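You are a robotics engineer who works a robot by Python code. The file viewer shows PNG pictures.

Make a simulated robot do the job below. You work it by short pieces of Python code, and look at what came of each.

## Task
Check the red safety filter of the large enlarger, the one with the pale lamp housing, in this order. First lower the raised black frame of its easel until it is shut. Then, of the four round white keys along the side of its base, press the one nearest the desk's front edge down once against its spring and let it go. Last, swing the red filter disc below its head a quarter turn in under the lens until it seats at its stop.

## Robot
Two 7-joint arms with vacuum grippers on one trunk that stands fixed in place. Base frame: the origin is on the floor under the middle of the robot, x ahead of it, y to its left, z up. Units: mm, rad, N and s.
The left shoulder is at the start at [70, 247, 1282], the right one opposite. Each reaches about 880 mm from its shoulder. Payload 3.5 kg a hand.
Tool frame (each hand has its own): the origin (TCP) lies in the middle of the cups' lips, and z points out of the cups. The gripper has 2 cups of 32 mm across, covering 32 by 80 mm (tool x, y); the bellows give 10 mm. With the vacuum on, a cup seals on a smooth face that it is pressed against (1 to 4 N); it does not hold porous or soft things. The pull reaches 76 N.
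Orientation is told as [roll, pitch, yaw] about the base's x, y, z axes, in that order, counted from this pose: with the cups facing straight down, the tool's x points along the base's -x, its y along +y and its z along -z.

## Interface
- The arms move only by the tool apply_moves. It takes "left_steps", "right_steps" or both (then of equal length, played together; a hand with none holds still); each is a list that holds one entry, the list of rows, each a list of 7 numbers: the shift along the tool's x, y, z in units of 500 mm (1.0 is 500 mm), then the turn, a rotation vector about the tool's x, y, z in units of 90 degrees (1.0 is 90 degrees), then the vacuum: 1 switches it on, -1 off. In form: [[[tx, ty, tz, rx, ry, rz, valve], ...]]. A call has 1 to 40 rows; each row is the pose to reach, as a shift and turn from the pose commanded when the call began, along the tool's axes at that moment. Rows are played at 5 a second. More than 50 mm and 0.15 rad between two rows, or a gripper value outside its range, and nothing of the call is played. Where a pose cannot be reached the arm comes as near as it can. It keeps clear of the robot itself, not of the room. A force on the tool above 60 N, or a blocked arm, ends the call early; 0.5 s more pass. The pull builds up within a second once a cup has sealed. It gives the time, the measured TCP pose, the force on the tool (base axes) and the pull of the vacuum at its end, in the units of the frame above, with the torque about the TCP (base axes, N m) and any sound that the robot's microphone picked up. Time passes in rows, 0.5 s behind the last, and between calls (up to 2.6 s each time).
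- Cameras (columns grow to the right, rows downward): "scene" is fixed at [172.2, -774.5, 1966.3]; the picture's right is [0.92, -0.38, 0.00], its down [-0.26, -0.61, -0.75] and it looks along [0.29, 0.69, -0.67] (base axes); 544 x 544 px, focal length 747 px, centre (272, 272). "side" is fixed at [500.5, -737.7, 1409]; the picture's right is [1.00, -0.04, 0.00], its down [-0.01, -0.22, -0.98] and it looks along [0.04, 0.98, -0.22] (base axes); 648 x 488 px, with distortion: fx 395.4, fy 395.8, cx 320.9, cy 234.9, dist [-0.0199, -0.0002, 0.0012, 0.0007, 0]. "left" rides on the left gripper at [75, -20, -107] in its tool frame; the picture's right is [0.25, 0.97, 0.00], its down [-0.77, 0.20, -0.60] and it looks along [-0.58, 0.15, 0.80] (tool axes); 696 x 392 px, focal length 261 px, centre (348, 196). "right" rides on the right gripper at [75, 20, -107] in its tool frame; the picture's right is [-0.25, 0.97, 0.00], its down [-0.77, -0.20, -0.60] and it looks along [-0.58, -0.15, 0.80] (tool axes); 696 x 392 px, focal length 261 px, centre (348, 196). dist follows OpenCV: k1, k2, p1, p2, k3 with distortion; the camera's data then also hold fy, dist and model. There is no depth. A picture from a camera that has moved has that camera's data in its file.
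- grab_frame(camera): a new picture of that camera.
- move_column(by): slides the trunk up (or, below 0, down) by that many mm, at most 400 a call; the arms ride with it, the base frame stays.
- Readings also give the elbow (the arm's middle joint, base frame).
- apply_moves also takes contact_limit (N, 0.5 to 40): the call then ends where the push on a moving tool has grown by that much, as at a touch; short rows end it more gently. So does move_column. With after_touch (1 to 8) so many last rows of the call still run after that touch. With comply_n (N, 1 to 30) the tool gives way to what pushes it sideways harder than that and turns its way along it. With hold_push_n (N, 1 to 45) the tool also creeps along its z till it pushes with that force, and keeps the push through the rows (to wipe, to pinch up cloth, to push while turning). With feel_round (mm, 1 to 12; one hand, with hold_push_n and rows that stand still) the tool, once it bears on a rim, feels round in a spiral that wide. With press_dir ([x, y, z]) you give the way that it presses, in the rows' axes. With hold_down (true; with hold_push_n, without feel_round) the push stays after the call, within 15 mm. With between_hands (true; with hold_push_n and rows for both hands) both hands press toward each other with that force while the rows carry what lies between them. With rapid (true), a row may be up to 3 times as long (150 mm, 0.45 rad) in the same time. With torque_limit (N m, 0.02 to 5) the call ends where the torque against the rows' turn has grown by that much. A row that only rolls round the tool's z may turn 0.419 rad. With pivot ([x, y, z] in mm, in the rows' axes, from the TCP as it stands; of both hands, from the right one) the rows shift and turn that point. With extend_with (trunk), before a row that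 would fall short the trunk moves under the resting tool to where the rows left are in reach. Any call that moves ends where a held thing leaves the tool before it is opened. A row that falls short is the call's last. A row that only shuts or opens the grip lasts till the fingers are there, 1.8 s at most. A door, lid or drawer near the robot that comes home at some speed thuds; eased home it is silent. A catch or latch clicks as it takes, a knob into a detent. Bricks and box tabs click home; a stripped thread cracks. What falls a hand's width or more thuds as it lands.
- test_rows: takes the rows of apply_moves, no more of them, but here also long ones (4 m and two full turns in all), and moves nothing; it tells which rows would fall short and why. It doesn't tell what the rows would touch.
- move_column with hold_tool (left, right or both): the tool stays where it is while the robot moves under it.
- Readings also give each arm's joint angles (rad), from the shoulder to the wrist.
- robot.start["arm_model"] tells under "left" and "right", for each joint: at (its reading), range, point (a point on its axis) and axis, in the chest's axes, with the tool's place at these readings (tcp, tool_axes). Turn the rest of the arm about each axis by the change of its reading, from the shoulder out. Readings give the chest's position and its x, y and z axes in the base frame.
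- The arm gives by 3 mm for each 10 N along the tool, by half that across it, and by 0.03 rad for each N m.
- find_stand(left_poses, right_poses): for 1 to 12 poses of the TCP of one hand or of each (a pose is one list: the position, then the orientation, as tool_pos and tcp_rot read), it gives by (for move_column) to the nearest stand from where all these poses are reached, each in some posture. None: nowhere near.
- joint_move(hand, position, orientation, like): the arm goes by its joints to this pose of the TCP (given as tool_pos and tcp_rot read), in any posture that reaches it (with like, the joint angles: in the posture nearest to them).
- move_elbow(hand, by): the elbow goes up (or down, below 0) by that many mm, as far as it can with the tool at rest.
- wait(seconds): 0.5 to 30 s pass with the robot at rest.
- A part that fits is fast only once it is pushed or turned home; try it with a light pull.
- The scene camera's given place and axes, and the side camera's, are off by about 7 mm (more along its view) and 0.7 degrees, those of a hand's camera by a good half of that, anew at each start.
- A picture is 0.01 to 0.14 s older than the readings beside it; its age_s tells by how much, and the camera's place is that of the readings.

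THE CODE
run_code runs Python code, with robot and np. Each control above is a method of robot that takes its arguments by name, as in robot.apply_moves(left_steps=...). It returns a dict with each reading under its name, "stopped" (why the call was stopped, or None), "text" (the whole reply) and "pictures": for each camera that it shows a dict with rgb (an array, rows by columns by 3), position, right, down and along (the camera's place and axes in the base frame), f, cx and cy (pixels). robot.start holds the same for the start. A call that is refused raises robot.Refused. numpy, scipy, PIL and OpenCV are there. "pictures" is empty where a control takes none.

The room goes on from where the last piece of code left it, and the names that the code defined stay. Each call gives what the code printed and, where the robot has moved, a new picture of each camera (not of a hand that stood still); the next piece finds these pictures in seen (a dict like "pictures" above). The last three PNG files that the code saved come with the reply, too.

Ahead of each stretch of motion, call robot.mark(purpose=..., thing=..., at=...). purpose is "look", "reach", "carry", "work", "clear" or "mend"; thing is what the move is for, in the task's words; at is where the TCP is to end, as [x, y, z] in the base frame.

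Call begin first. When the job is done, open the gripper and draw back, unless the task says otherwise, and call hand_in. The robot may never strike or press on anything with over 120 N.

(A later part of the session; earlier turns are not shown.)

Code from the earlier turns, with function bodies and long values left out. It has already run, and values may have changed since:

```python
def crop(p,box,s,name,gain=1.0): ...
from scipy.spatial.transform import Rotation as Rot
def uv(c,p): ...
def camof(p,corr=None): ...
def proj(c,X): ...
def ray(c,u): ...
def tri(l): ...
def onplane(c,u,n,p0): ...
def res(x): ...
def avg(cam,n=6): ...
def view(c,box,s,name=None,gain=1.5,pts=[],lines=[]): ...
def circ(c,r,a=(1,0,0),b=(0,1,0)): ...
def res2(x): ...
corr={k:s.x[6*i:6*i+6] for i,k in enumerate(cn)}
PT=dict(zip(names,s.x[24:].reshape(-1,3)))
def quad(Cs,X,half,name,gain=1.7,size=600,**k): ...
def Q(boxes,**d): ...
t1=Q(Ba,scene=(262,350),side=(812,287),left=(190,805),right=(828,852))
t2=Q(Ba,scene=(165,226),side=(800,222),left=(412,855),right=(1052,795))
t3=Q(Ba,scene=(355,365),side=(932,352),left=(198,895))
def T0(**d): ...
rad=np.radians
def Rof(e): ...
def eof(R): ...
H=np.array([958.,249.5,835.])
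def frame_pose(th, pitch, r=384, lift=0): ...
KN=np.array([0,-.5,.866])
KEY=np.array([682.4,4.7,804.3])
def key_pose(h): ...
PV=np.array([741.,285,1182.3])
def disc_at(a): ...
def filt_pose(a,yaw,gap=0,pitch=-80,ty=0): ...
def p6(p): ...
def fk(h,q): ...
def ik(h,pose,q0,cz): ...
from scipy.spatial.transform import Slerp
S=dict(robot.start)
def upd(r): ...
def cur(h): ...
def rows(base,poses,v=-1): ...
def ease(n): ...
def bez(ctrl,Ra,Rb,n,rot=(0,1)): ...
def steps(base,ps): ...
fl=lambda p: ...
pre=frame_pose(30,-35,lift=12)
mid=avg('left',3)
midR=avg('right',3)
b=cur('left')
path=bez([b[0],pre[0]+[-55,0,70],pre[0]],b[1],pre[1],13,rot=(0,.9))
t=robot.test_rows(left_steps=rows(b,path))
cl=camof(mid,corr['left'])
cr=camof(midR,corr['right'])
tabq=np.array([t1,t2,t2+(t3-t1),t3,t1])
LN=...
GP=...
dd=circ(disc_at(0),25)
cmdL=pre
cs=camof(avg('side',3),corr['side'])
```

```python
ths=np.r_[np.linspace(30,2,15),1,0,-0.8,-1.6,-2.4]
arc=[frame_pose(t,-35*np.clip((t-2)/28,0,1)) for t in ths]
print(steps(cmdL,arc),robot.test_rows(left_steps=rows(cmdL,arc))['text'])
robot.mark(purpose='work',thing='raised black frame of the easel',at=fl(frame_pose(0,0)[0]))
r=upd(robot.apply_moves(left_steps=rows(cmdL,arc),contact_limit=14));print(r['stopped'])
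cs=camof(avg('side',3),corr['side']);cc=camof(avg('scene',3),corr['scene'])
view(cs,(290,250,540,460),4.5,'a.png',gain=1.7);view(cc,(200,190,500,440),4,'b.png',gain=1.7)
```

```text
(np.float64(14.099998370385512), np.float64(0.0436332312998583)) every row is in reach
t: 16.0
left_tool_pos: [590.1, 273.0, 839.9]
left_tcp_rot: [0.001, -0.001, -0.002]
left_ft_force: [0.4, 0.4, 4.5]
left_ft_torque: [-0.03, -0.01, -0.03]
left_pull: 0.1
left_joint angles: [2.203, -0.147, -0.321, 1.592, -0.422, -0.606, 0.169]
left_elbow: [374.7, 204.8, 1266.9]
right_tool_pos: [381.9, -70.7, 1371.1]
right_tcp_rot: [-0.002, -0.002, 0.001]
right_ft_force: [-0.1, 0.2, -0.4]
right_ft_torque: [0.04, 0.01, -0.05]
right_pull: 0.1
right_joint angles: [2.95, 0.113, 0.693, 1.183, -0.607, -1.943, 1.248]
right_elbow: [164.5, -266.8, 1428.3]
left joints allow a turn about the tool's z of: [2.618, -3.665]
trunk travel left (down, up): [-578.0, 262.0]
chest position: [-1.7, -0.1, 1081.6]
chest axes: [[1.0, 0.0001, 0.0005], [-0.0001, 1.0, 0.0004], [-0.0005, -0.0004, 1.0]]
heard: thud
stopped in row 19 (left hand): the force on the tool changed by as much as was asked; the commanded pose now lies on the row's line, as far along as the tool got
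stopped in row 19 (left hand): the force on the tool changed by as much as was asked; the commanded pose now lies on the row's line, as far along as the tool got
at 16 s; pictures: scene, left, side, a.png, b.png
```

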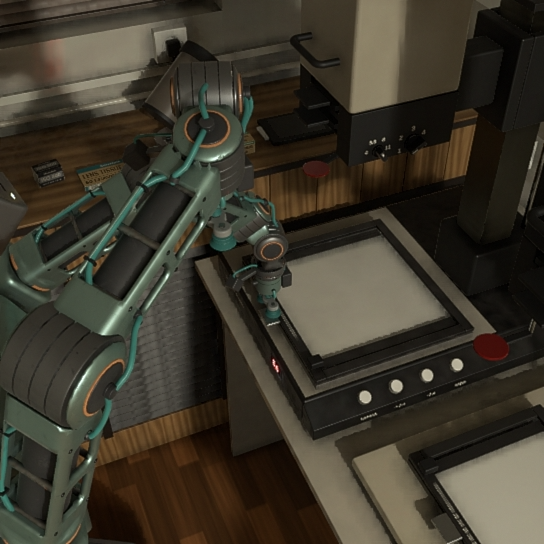

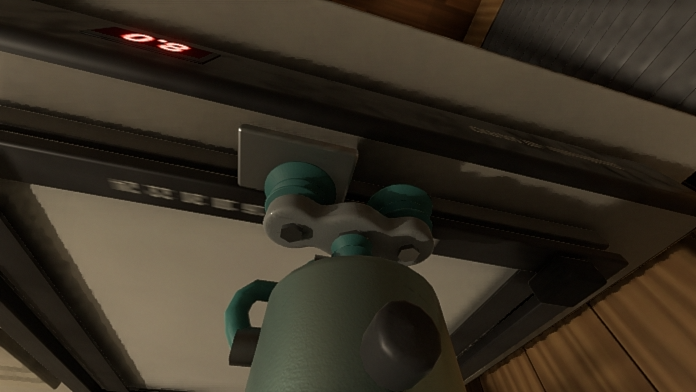

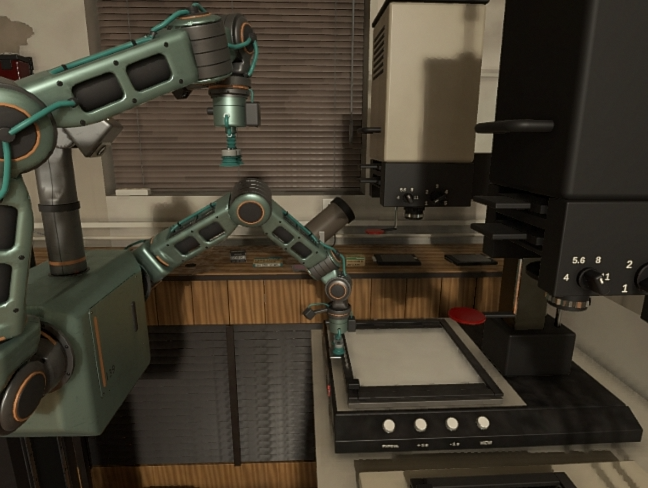

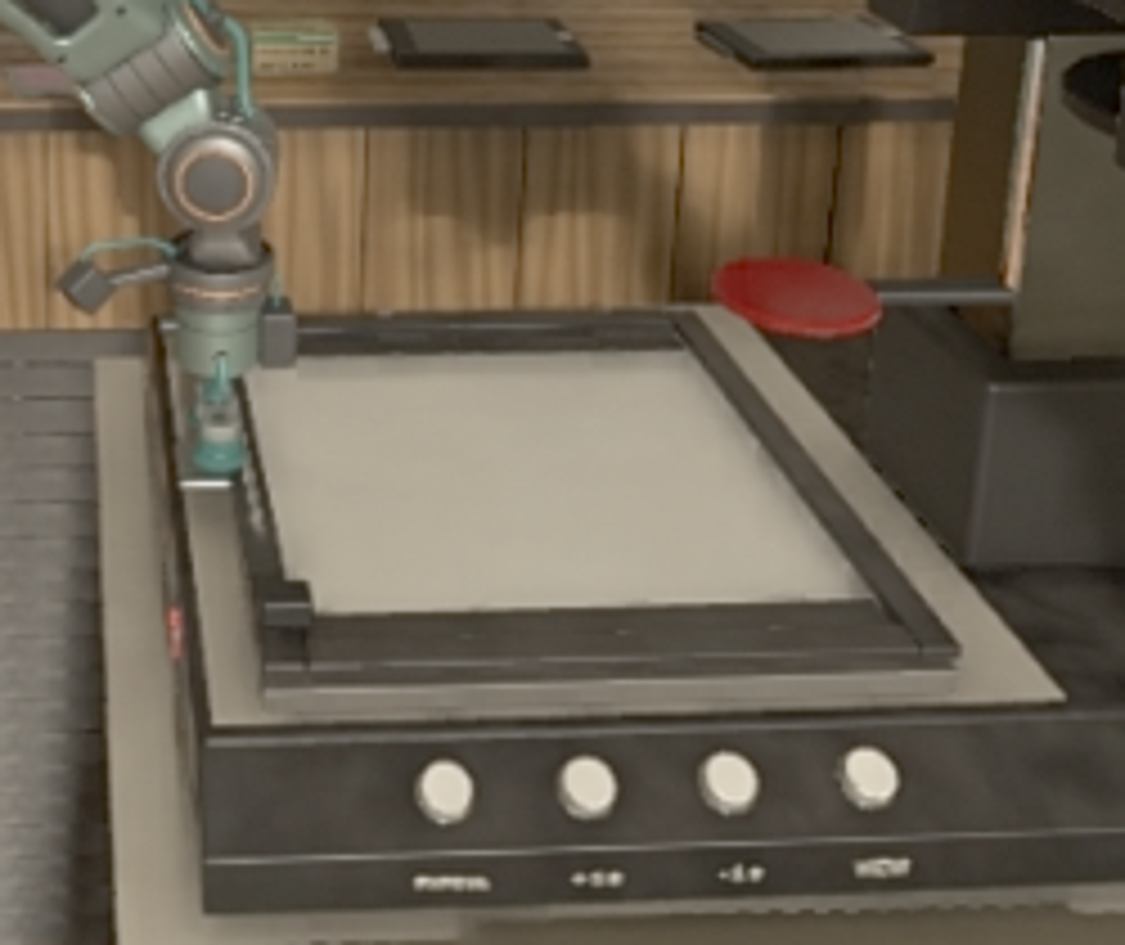

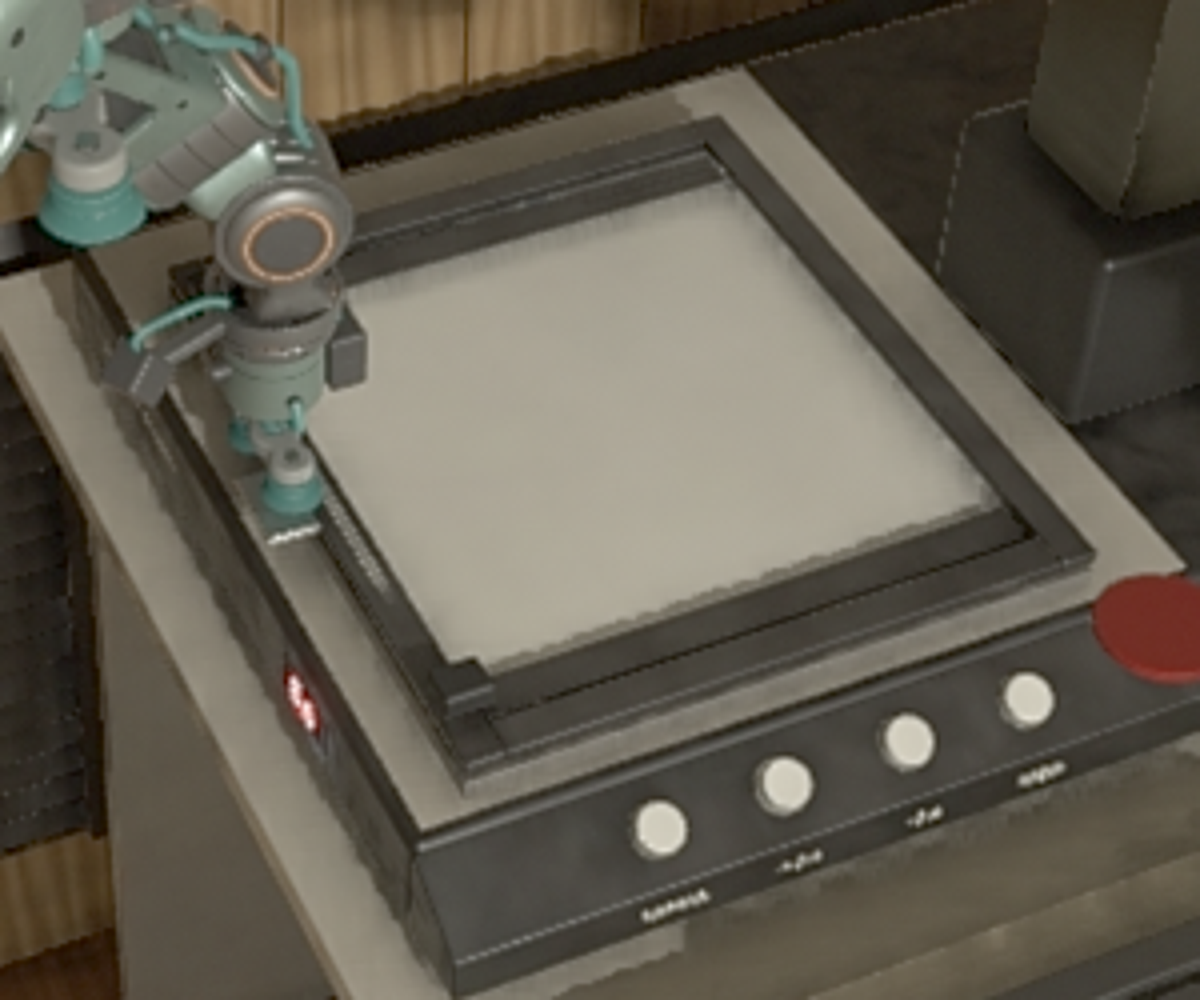

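```python
bl=cur('left');br=(np.array([382.3,-70.5,1371.2]),cur('right')[1])
preF=filt_pose(0,-42,gap=20,pitch=-86);preK=key_pose(20)
n=24
pl=bez([bl[0],bl[0]+[-5,0,120],preF[0]+[-60,50,-40],preF[0]],bl[1],preF[1],n,rot=(.07,1))
pr=bez([br[0],preK[0]+130*KN+[-25,0,0],preK[0]],br[1],preK[1],n,rot=(0,.95))
print(steps(bl,pl),steps(br,pr))
clr=[round(float(np.min(np.linalg.norm((p+GP@R.T)[:,None]-dd[None],axis=2)))) for p,R in pl];print(clr)
d2=circ(PT['disc2'],28);clr2=[round(float(np.min(np.linalg.norm((p+GP@R.T)[:,None]-d2[None],axis=2)))) for p,R in pr];print(clr2)
t=robot.test_rows(left_steps=rows(bl,pl),right_steps=rows(br,pr))['text'];print(t)
if 'every row is in reach' in t and min(clr)>17 and min(clr2)>50:
    robot.mark(purpose='reach',thing="round white key nearest the desk's front edge",at=fl(preK[0]))
    r=upd(robot.apply_moves(left_steps=rows(bl,pl),right_steps=rows(br,pr)))
    cr=camof(avg('right',3),corr['right']);cl=camof(avg('left',3),corr['left']);cs=camof(avg('side',3),corr['side'])
    p,R=cur('right')
    view(cr,(200,30,560,280),3,'a.png',lines=[circ(KEY,12,(1,0,0),(0,.866,.5)),circ(p+24*R[:,1],16,R[:,0],R[:,1])])
    view(cl,(150,30,550,330),3,'b.png',lines=LN[:2]+LN[4:])
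    view(cs,(280,170,500,470),4,'c.png')
```

```text
(np.float64(23.601186247030036), np.float64(0.11489276044584344)) (np.float64(42.03489345472082), np.float64(0.036107833038350336))
[121, 117, 109, 99, 86, 77, 75, 85, 98, 107, 110, 106, 97, 93, 92, 83, 68, 56, 46, 38, 31, 26, 22, 21]
[379, 372, 360, 344, 325, 303, 277, 248, 218, 190, 166, 143, 114, 89, 64, 58, 75, 99, 123, 143, 161, 174, 182, 184]
every row is in reach
t: 21.2
left_tool_pos: [647.5, 285.8, 1178.3]
left_tcp_rot: [-0.057, -1.499, -0.673]
left_ft_force: [-0.3, -0.1, -0.4]
left_ft_torque: [0.01, 0.04, -0.03]
left_pull: 0.1
left_joint angles: [2.642, 0.417, -0.291, 1.714, -1.11, 0.063, -0.761]
left_elbow: [251.6, 398.0, 1350.6]
right_tool_pos: [682.1, -24.5, 808.4]
right_tcp_rot: [0.528, -0.002, 0.002]
right_ft_force: [-0.8, -0.1, -1.1]
right_ft_torque: [0.0, 0.01, 0.02]
right_pull: 0.0
right_joint angles: [1.82, -0.115, 0.04, 0.901, -0.703, -0.712, 0.644]
right_elbow: [421.8, -204.7, 1140.6]
left joints allow a turn about the tool's z of: [2.269, -4.189]
right joints allow a turn about the tool's z of: [4.189, -4.363]
trunk travel left (down, up): [-578.0, 262.0]
chest position: [-0.9, 0.2, 1081.7]
chest axes: [[1.0, 0.0, -0.0003], [0.0, 1.0, 0.0], [0.0003, 0.0, 1.0]]
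at 21 s; pictures: scene, right, left, side, a.png, b.png, c.png
```

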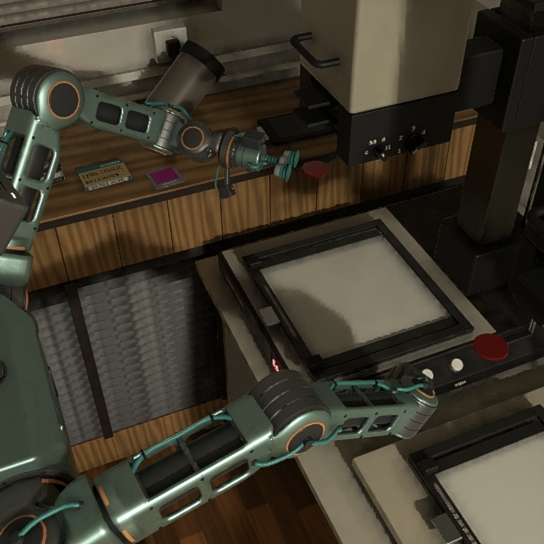

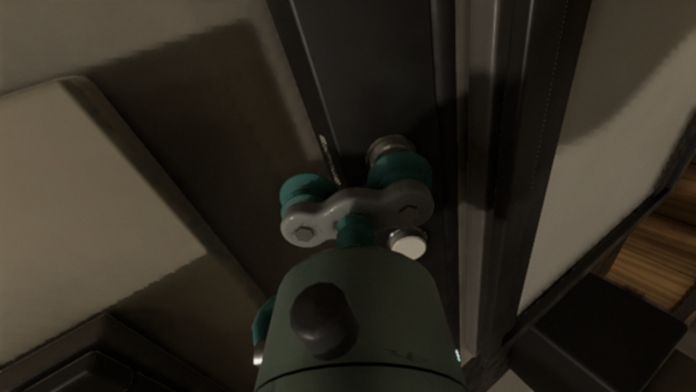

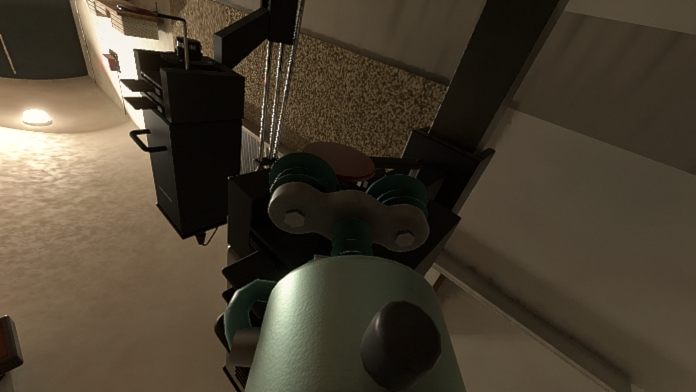

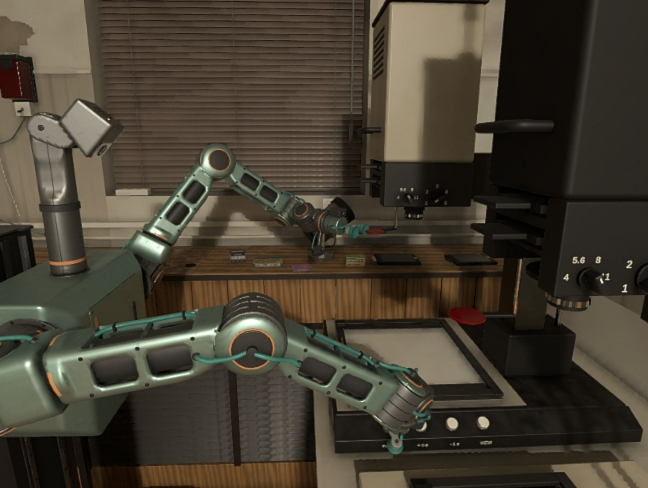

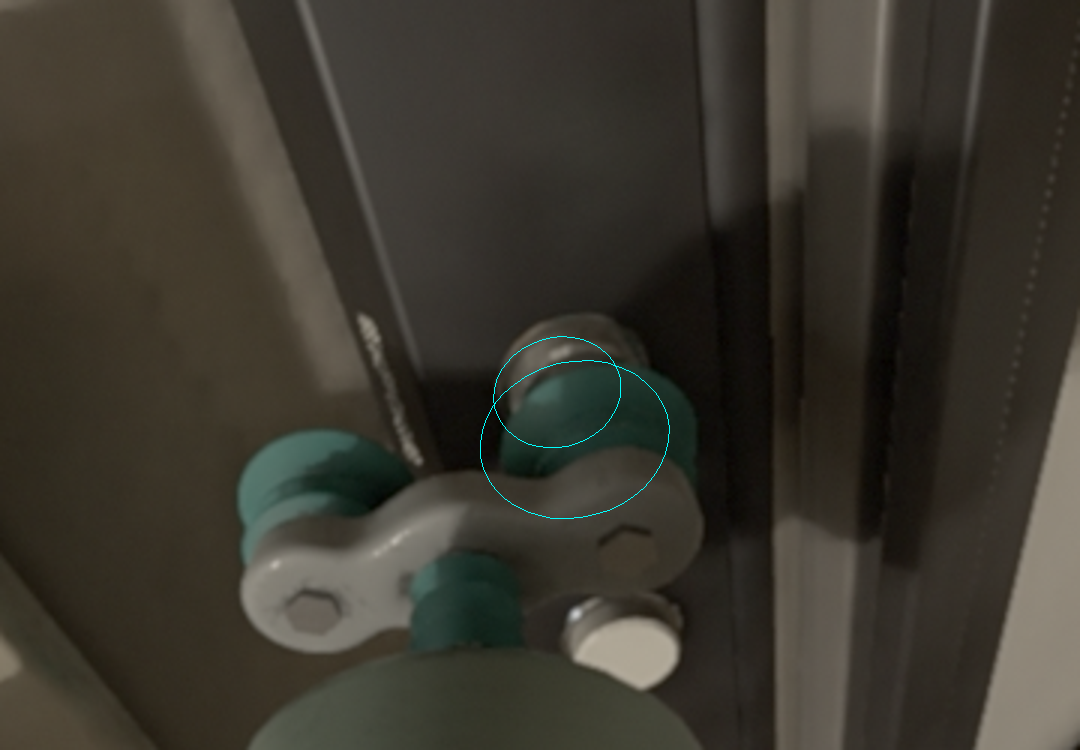

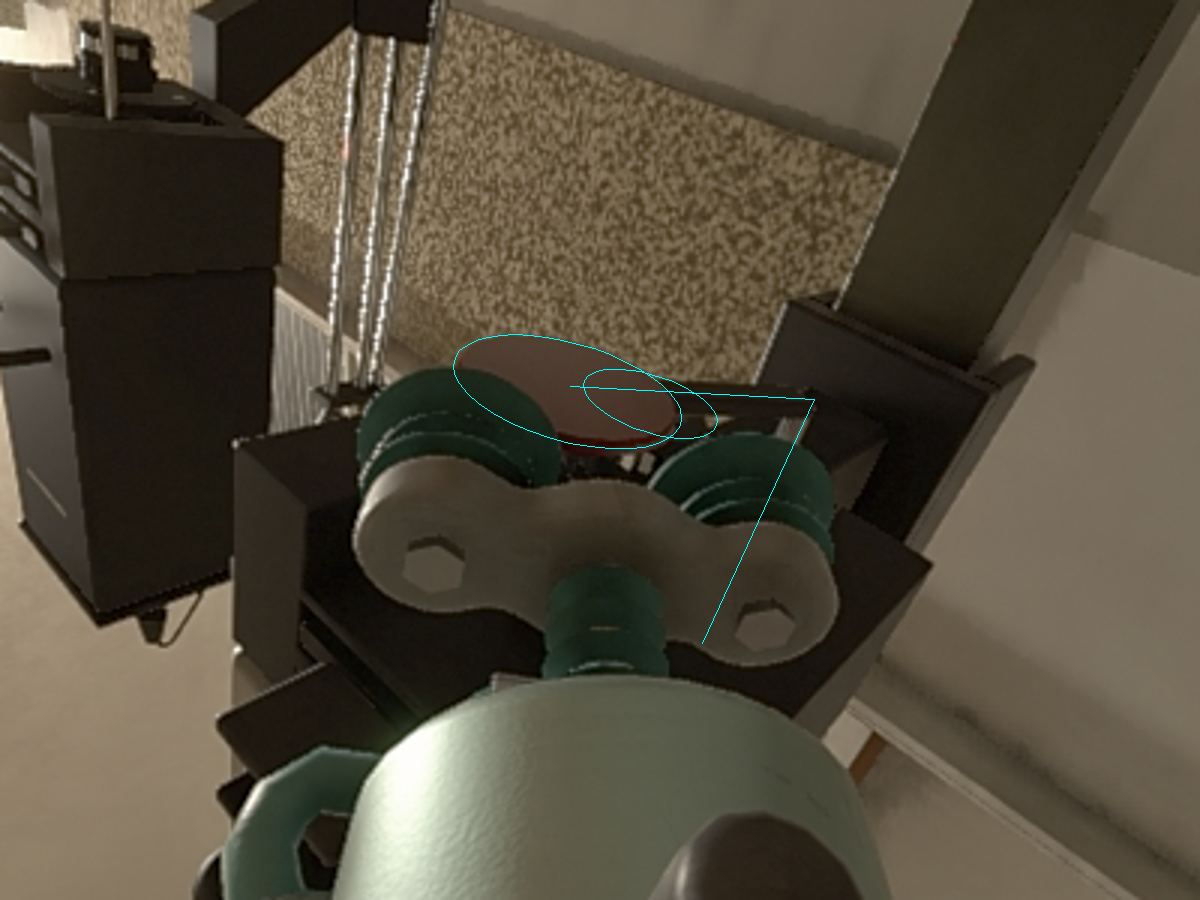

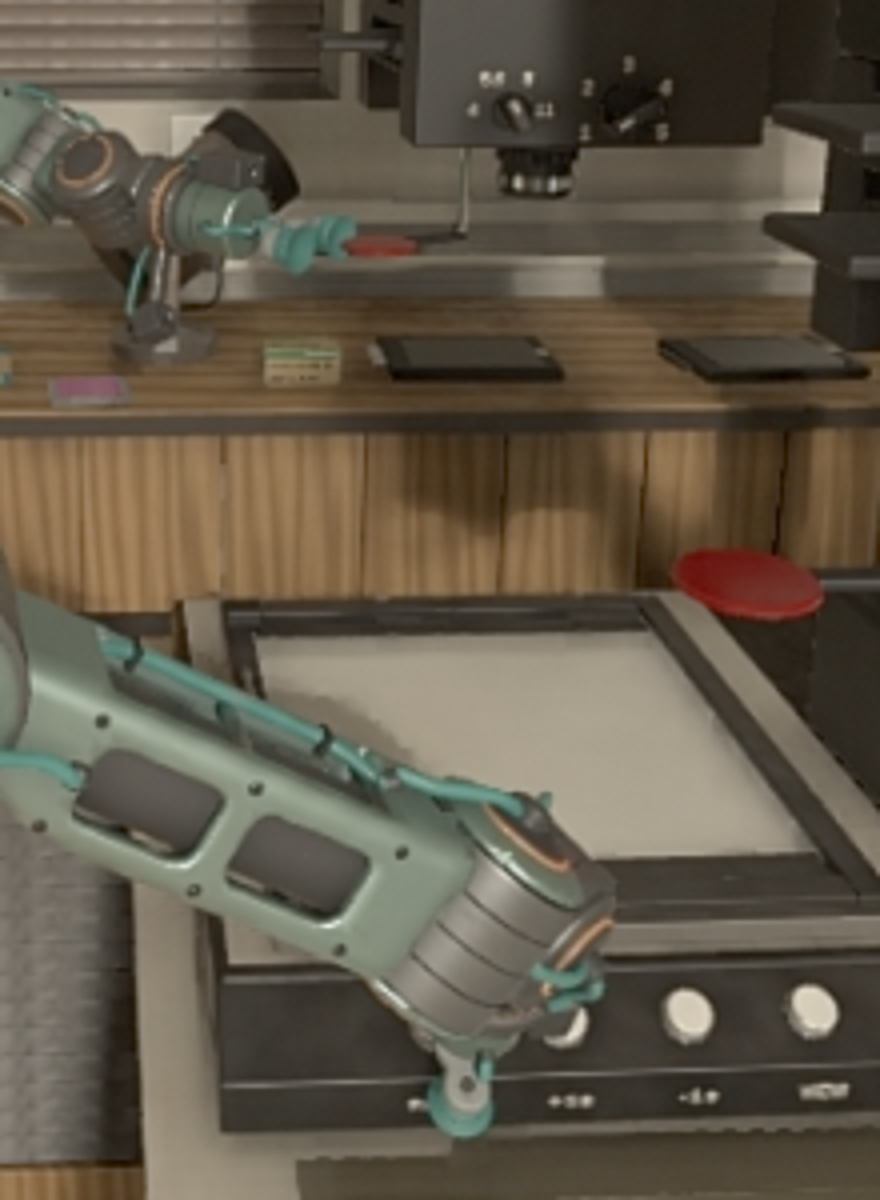

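```python
zs=[5,10,15,20,24,28,32,36,40,44,48,33,13,3]
rw=[[[0,0,z/500,0,0,0,-1] for z in zs]]
print(robot.test_rows(right_steps=rw)['text'])
robot.mark(purpose='work',thing="round white key nearest the desk's front edge",at=fl(key_pose(-12)[0]))
r=upd(robot.apply_moves(right_steps=rw,contact_limit=14,after_touch=3))
cr=camof(avg('right',1),corr['right']);cc=camof(avg('scene',1),corr['scene'])
view(cr,(200,30,560,280),3,'a.png');view(cc,(200,120,500,440),3.5,'b.png')
```

```text
every row is in reach
t: 24.6
left_tool_pos: [648.1, 284.9, 1179.5]
left_tcp_rot: [-0.066, -1.501, -0.667]
left_ft_force: [-0.1, -0.3, 0.0]
left_ft_torque: [0.0, -0.01, -0.01]
left_pull: 0.0
left_joint angles: [2.641, 0.419, -0.291, 1.714, -1.11, 0.063, -0.761]
left_elbow: [251.6, 398.0, 1350.6]
right_tool_pos: [681.4, -30.0, 823.7]
right_tcp_rot: [0.528, -0.004, 0.0]
right_ft_force: [0.4, 0.2, -0.7]
right_ft_torque: [0.01, 0.01, -0.01]
right_pull: 0.0
right_joint angles: [1.861, -0.106, 0.042, 0.944, -0.703, -0.71, 0.637]
right_elbow: [419.4, -208.8, 1155.7]
right joints allow a turn about the tool's z of: [4.363, -4.538]
a touch in row 9; it went on from row 12
trunk travel left (down, up): [-578.0, 262.0]
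chest position: [-1.0, 0.4, 1081.7]
chest axes: [[1.0, 0.0002, -0.0001], [-0.0002, 1.0, -0.0002], [0.0001, 0.0002, 1.0]]
heard: click
at 25 s; pictures: scene, right, side, a.png, b.png
```

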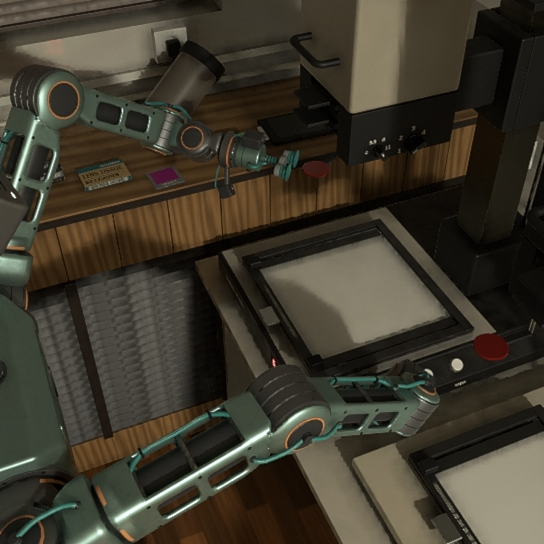

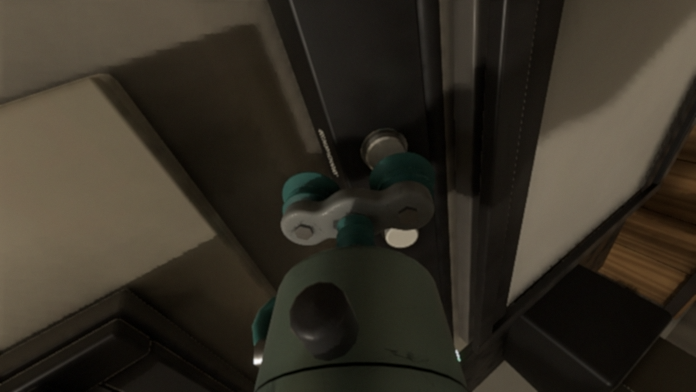

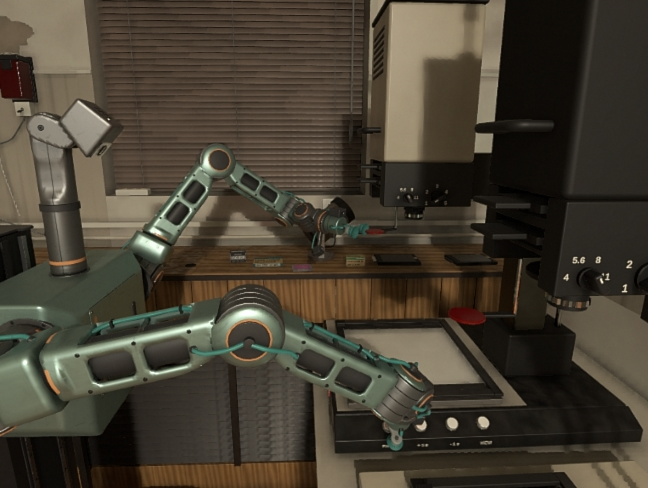

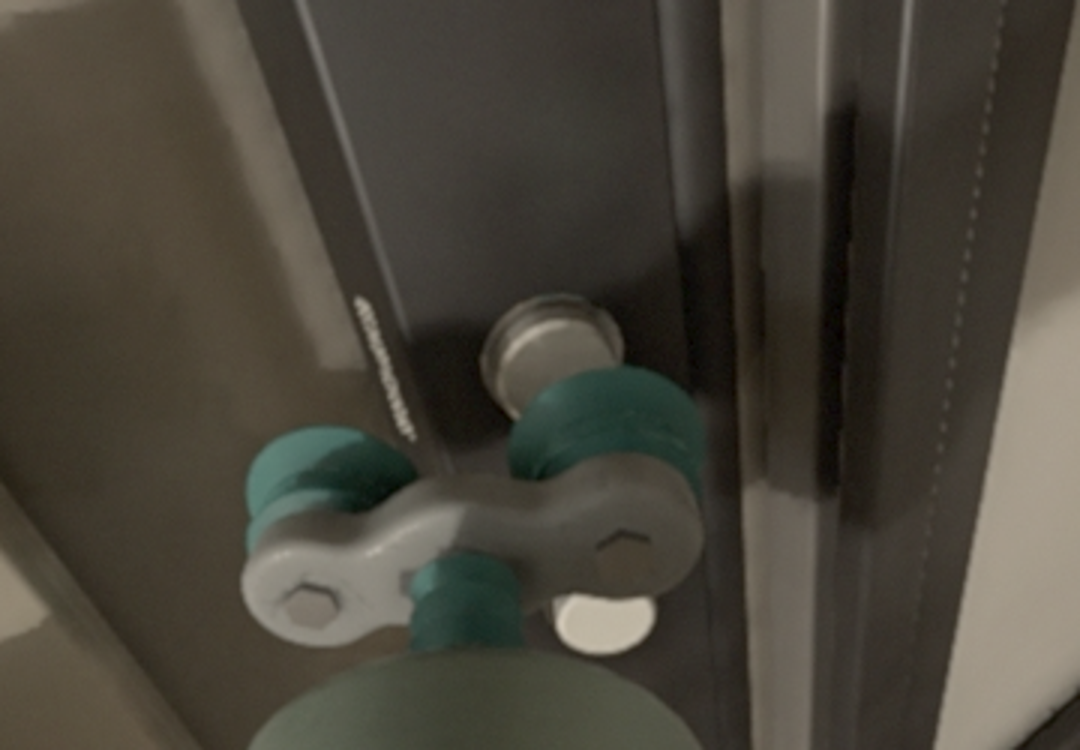

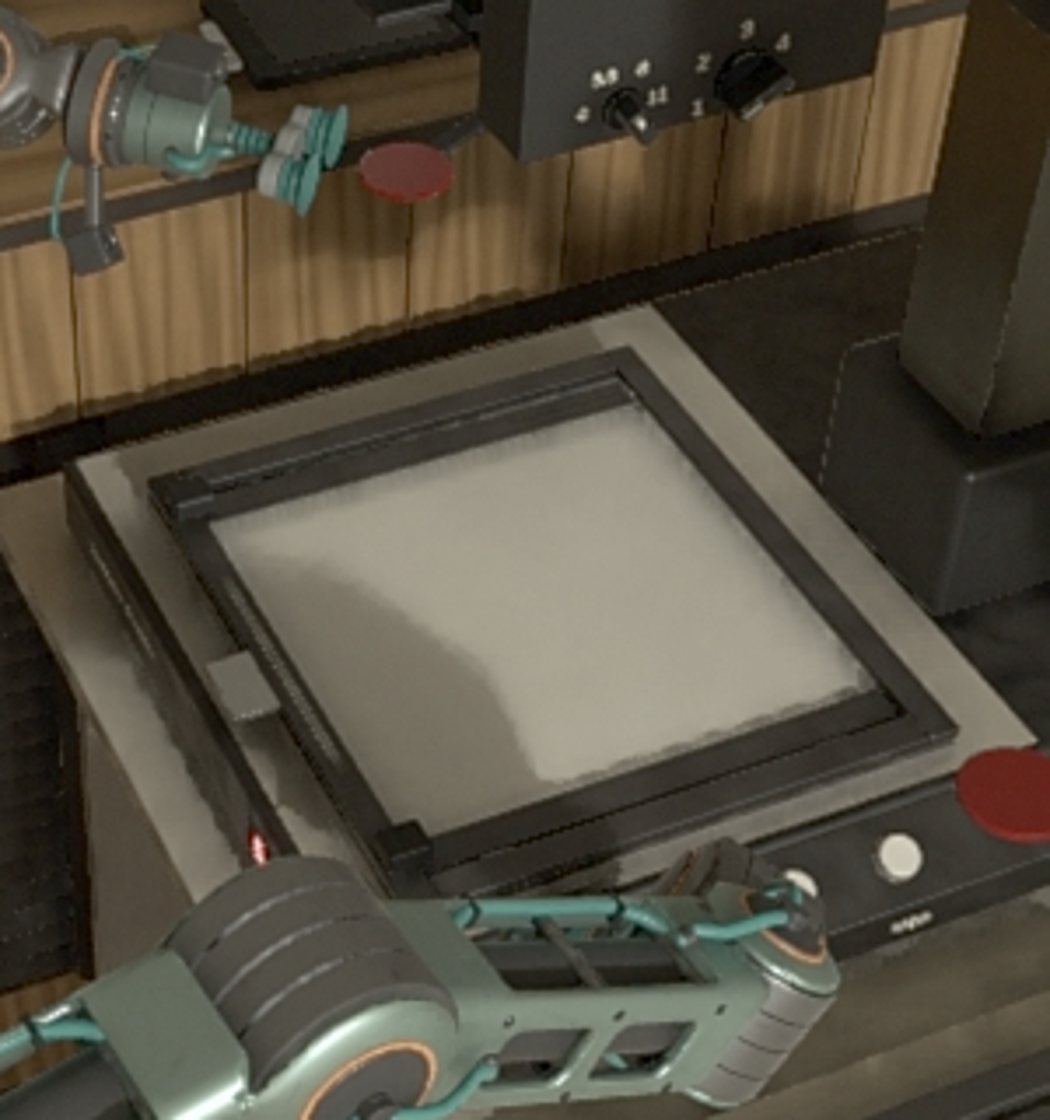

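```python
bl=(np.array([647.8,285.3,1178.9]),cur('left')[1])
ps=[filt_pose(0,-42,gap=10,pitch=-86)]+[filt_pose(a,-42+55*a/90,pitch=-86) for a in np.linspace(0,90,16)]
tg=np.array([np.cos(rad(22)),np.sin(rad(22)),0]);e=ps[-1]
ps+=[(e[0]+d*tg,e[1]) for d in (4,8,12,16,20,24)]
t=robot.test_rows(left_steps=rows(bl,ps))['text'];print(t,steps(bl,ps))
if 'every row is in reach' in t:
    robot.mark(purpose='work',thing='red filter disc',at=fl(e[0]+6*tg))
    r=upd(robot.apply_moves(left_steps=rows(bl,ps),contact_limit=10))
    cl=camof(avg('left',3),corr['left']);cs=camof(avg('side',3),corr['side'])
    LE=[circ(disc_at(90),25),np.array([disc_at(90),PV,PV+[0,0,87]])]
    view(cl,(150,30,550,330),3,'a.png',gain=1.9,lines=LE);view(cs,(340,170,460,270),9,'b.png',gain=1.7,pts=[disc_at(90)])
    print(e[0])
```

```text
every row is in reach (np.float64(10.0), np.float64(0.06399540590645893))
t: 31.6
left_tool_pos: [757.2, 221.8, 1184.2]
left_tcp_rot: [0.025, -1.499, 0.201]
left_ft_force: [-4.8, -1.3, -2.5]
left_ft_torque: [0.01, 0.04, -0.04]
left_pull: 0.1
left_joint angles: [2.566, -0.176, 0.096, 1.609, 0.445, 0.471, 0.344]
left_elbow: [287.7, 180.0, 1358.1]
right_tool_pos: [680.9, -29.3, 822.3]
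right_tcp_rot: [0.528, -0.004, 0.002]
right_ft_force: [-0.6, -0.9, -0.8]
right_ft_torque: [0.01, 0.01, 0.01]
right_pull: 0.1
right_joint angles: [1.859, -0.106, 0.044, 0.942, -0.703, -0.714, 0.637]
right_elbow: [421.2, -205.3, 1152.4]
left joints allow a turn about the tool's z of: [0.349, -6.109]
trunk travel left (down, up): [-578.0, 262.0]
chest position: [-1.8, -0.1, 1081.7]
chest axes: [[1.0, 0.0, 0.0007], [0.0, 1.0, 0.0003], [-0.0007, -0.0003, 1.0]]
stopped in row 23 (left hand): the force on the tool changed by as much as was asked; the commanded pose now lies on the row's line, as far along as the tool got
[ 747.428  217.626 1182.3  ]
at 32 s; pictures: scene, left, side, a.png, b.png
```

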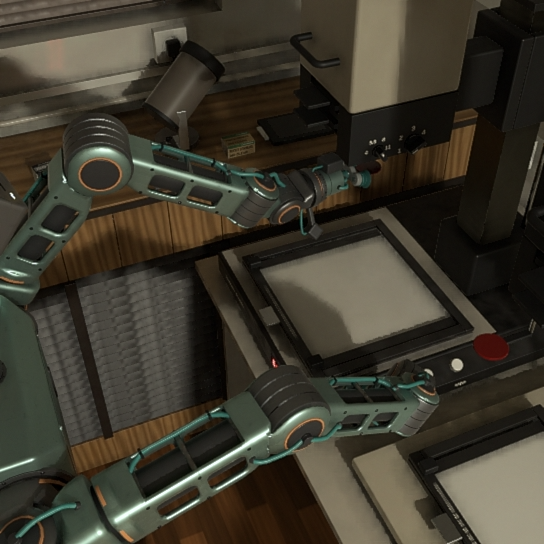

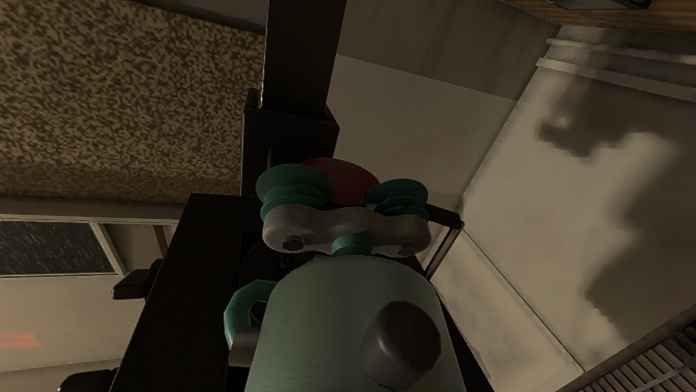

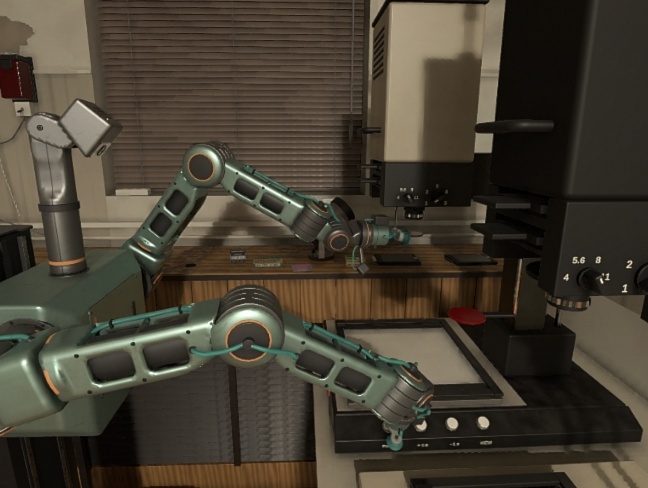

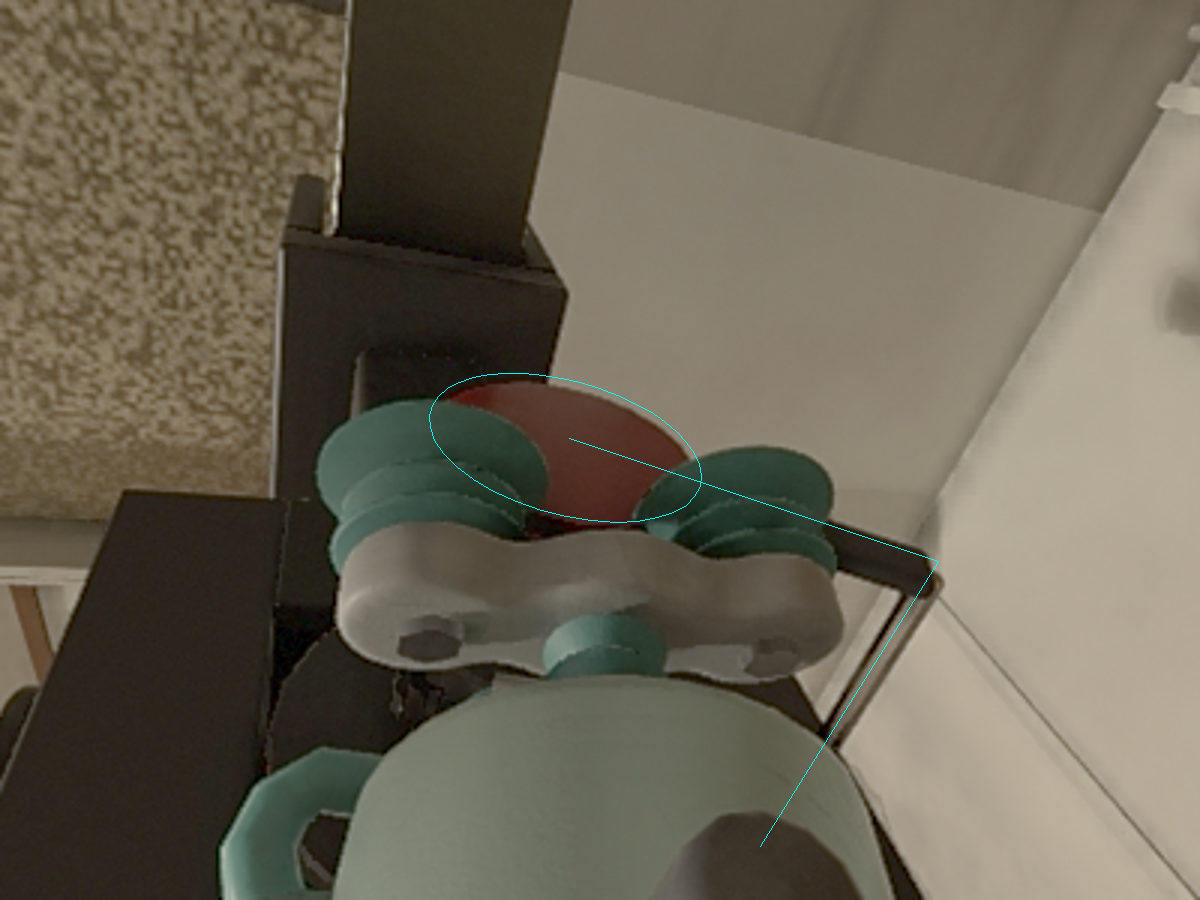

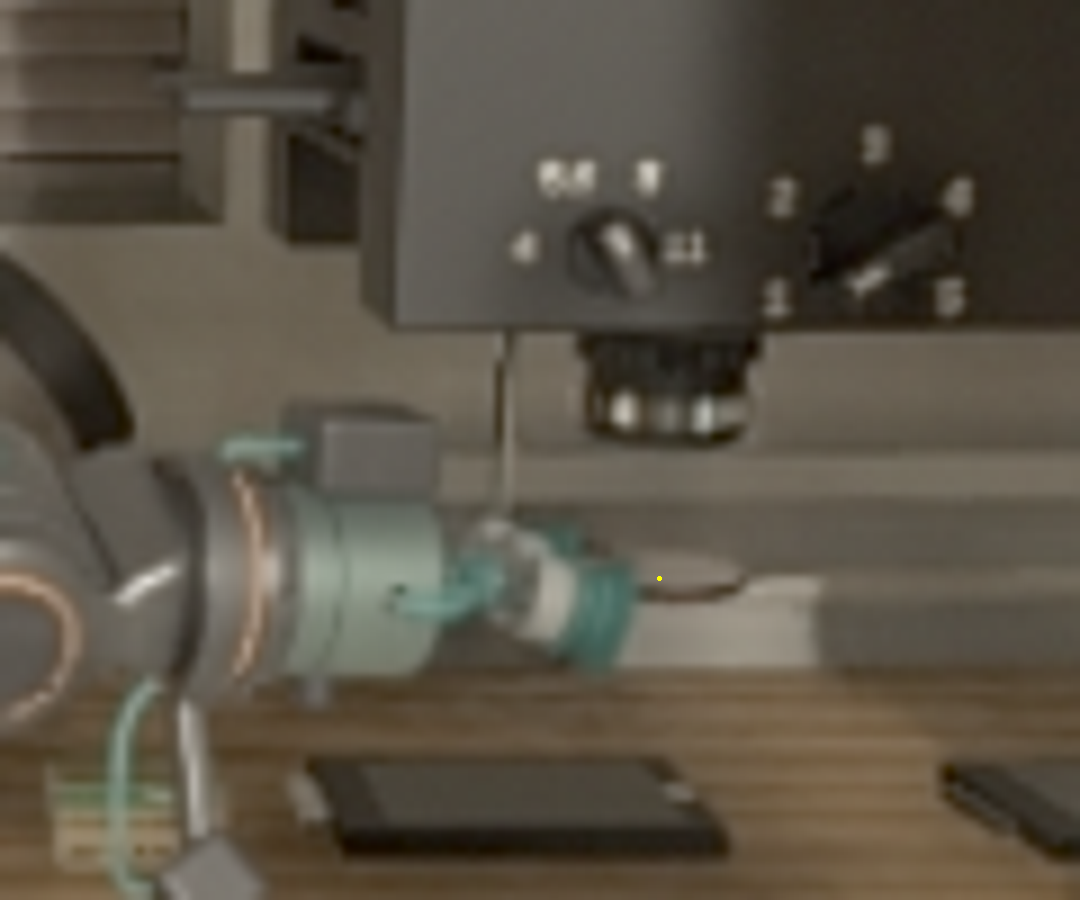

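```python
cc2=camof(avg('scene',4),corr['scene']);cs2=camof(avg('side',4),corr['side']);cr2=camof(avg('right',4),corr['right'])
Rc=Rot.from_rotvec([0,-rad(30),0]).as_matrix();tabc=(tabq-H)@Rc.T+H;print(tabc)
quad([cc2,cs2],[580,250,842],60,'a.png',lines=[tabc])
p,R=cur('right');print('gap now',(p+24*R[:,1]-KEY)@KN)
view(cr2,(330,100,460,270),6,'b.png',gain=1.8)
```

```text
[[563.117 224.93  839.744]
 [564.23  273.924 838.097]
 [593.81  273.933 838.477]
 [592.696 224.939 840.124]
 [563.117 224.93  839.744]]
a.png [241, 287, 297, 343] 10.714
a.png [314, 332, 356, 374] 14.286
gap now 32.69330720631868
at 32 s; pictures: a.png, b.png
```

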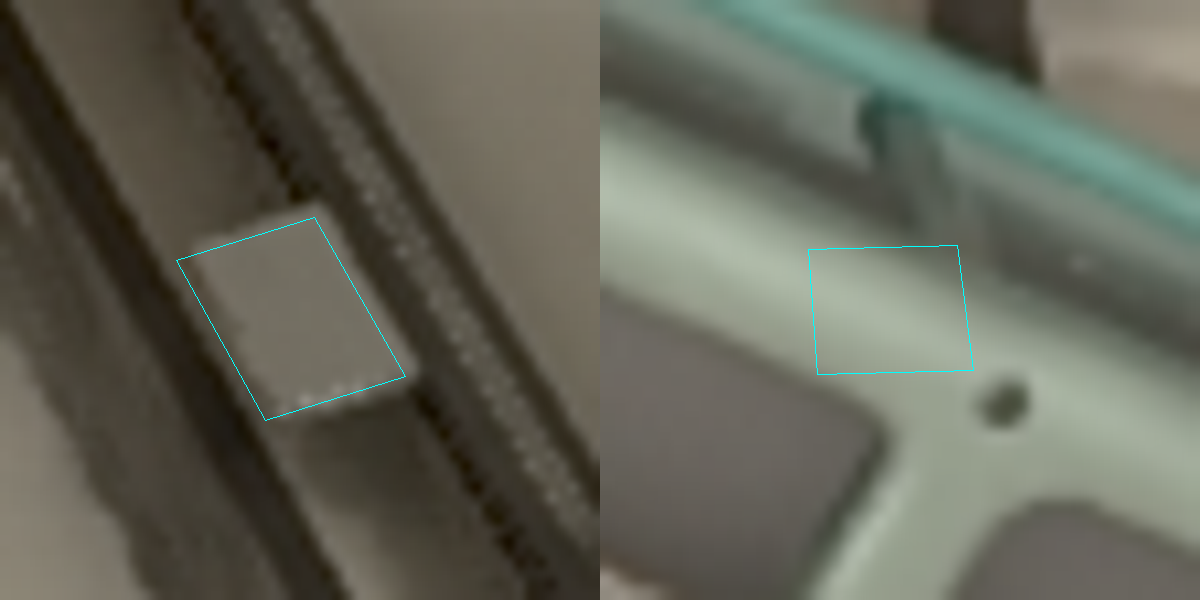

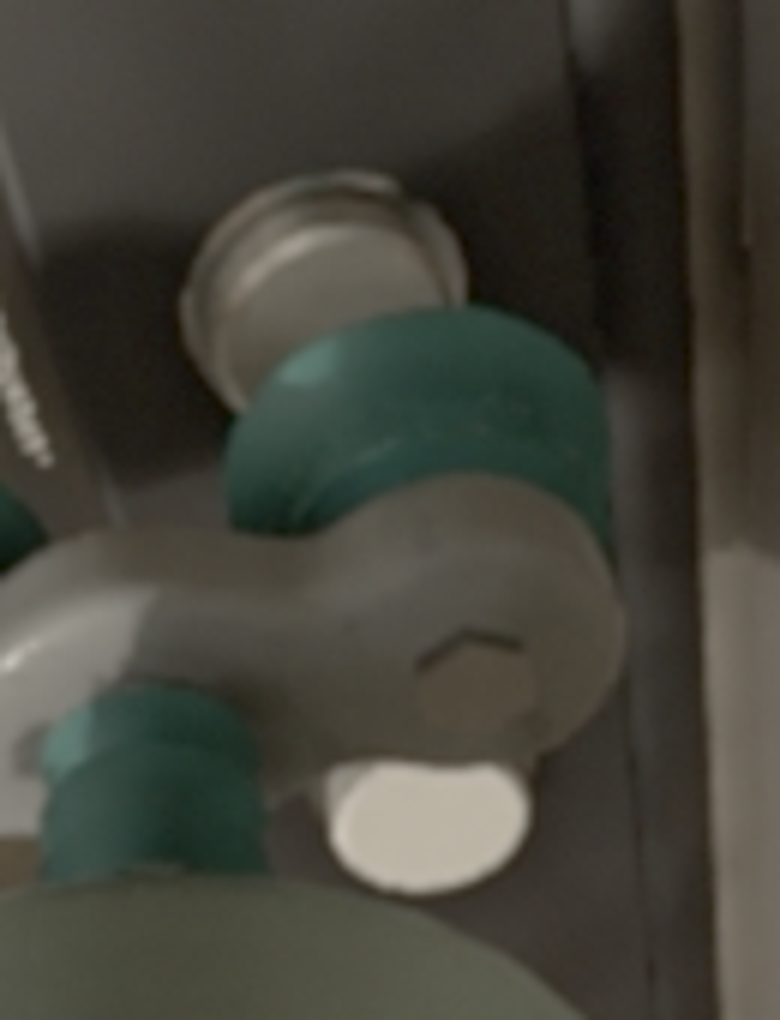

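```python
bl=cur('left');br=cur('right');n=11
eL=np.array([590.,215,1180]);eR=np.array([560.,-75,930])
pl=bez([bl[0],bl[0]-90*np.array([np.cos(rad(13)),np.sin(rad(13)),0]),eL],bl[1],Rof([0,rad(-75),rad(3)]),n,rot=(.25,1))
pr=bez([br[0],br[0]+80*KN,eR],br[1],Rof([rad(15),rad(-15),0]),n,rot=(.1,1))
t=robot.test_rows(left_steps=rows(bl,pl),right_steps=rows(br,pr))['text'];print(t,steps(bl,pl),steps(br,pr))
if 'every row is in reach' in t:
    robot.mark(purpose='clear',thing='red filter disc',at=fl(eL))
    r=upd(robot.apply_moves(left_steps=rows(bl,pl),right_steps=rows(br,pr)))
    cl=camof(avg('left',3),corr['left']);cs=camof(avg('side',4),corr['side']);cc=camof(avg('scene',4),corr['scene'])
    view(cc,(300,120,420,220),9,'a.png',gain=2,lines=LE[:1]);view(cs,(340,170,460,270),9,'b.png',gain=1.7,pts=[disc_at(90)])
    view(cl,(200,10,520,250),3.5,'c.png',gain=1.9,lines=LE)
```

```text
every row is in reach (np.float64(23.978477925107057), np.float64(0.04878223456734479)) (np.float64(25.77351728723199), np.float64(0.058544672832705744))
t: 34.3
left_tool_pos: [592.3, 216.7, 1180.1]
left_tcp_rot: [0.004, -1.309, 0.056]
left_ft_force: [-0.2, 0.2, 0.8]
left_ft_torque: [0.02, -0.04, -0.03]
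left_pull: 0.1
left_joint angles: [2.96, 0.178, 0.363, 2.187, 0.497, 0.485, 0.112]
left_elbow: [162.0, 301.5, 1426.6]
right_tool_pos: [558.9, -74.8, 931.2]
right_tcp_rot: [0.258, -0.257, 0.001]
right_ft_force: [1.0, -0.1, 0.3]
right_ft_torque: [-0.05, 0.0, 0.0]
right_pull: 0.1
right_joint angles: [2.543, -0.234, 0.084, 1.866, -0.358, -0.318, 0.361]
right_elbow: [290.7, -161.2, 1351.7]
left joints allow a turn about the tool's z of: [2.967, -2.967]
right joints allow a turn about the tool's z of: [2.967, -0.349]
trunk travel left (down, up): [-578.0, 262.0]
chest position: [0.4, -0.8, 1081.5]
chest axes: [[1.0, 0.0, 0.0], [0.0, 1.0, -0.0006], [0.0, 0.0006, 1.0]]
at 34 s; pictures: scene, right, left, side, a.png, b.png, c.png
```

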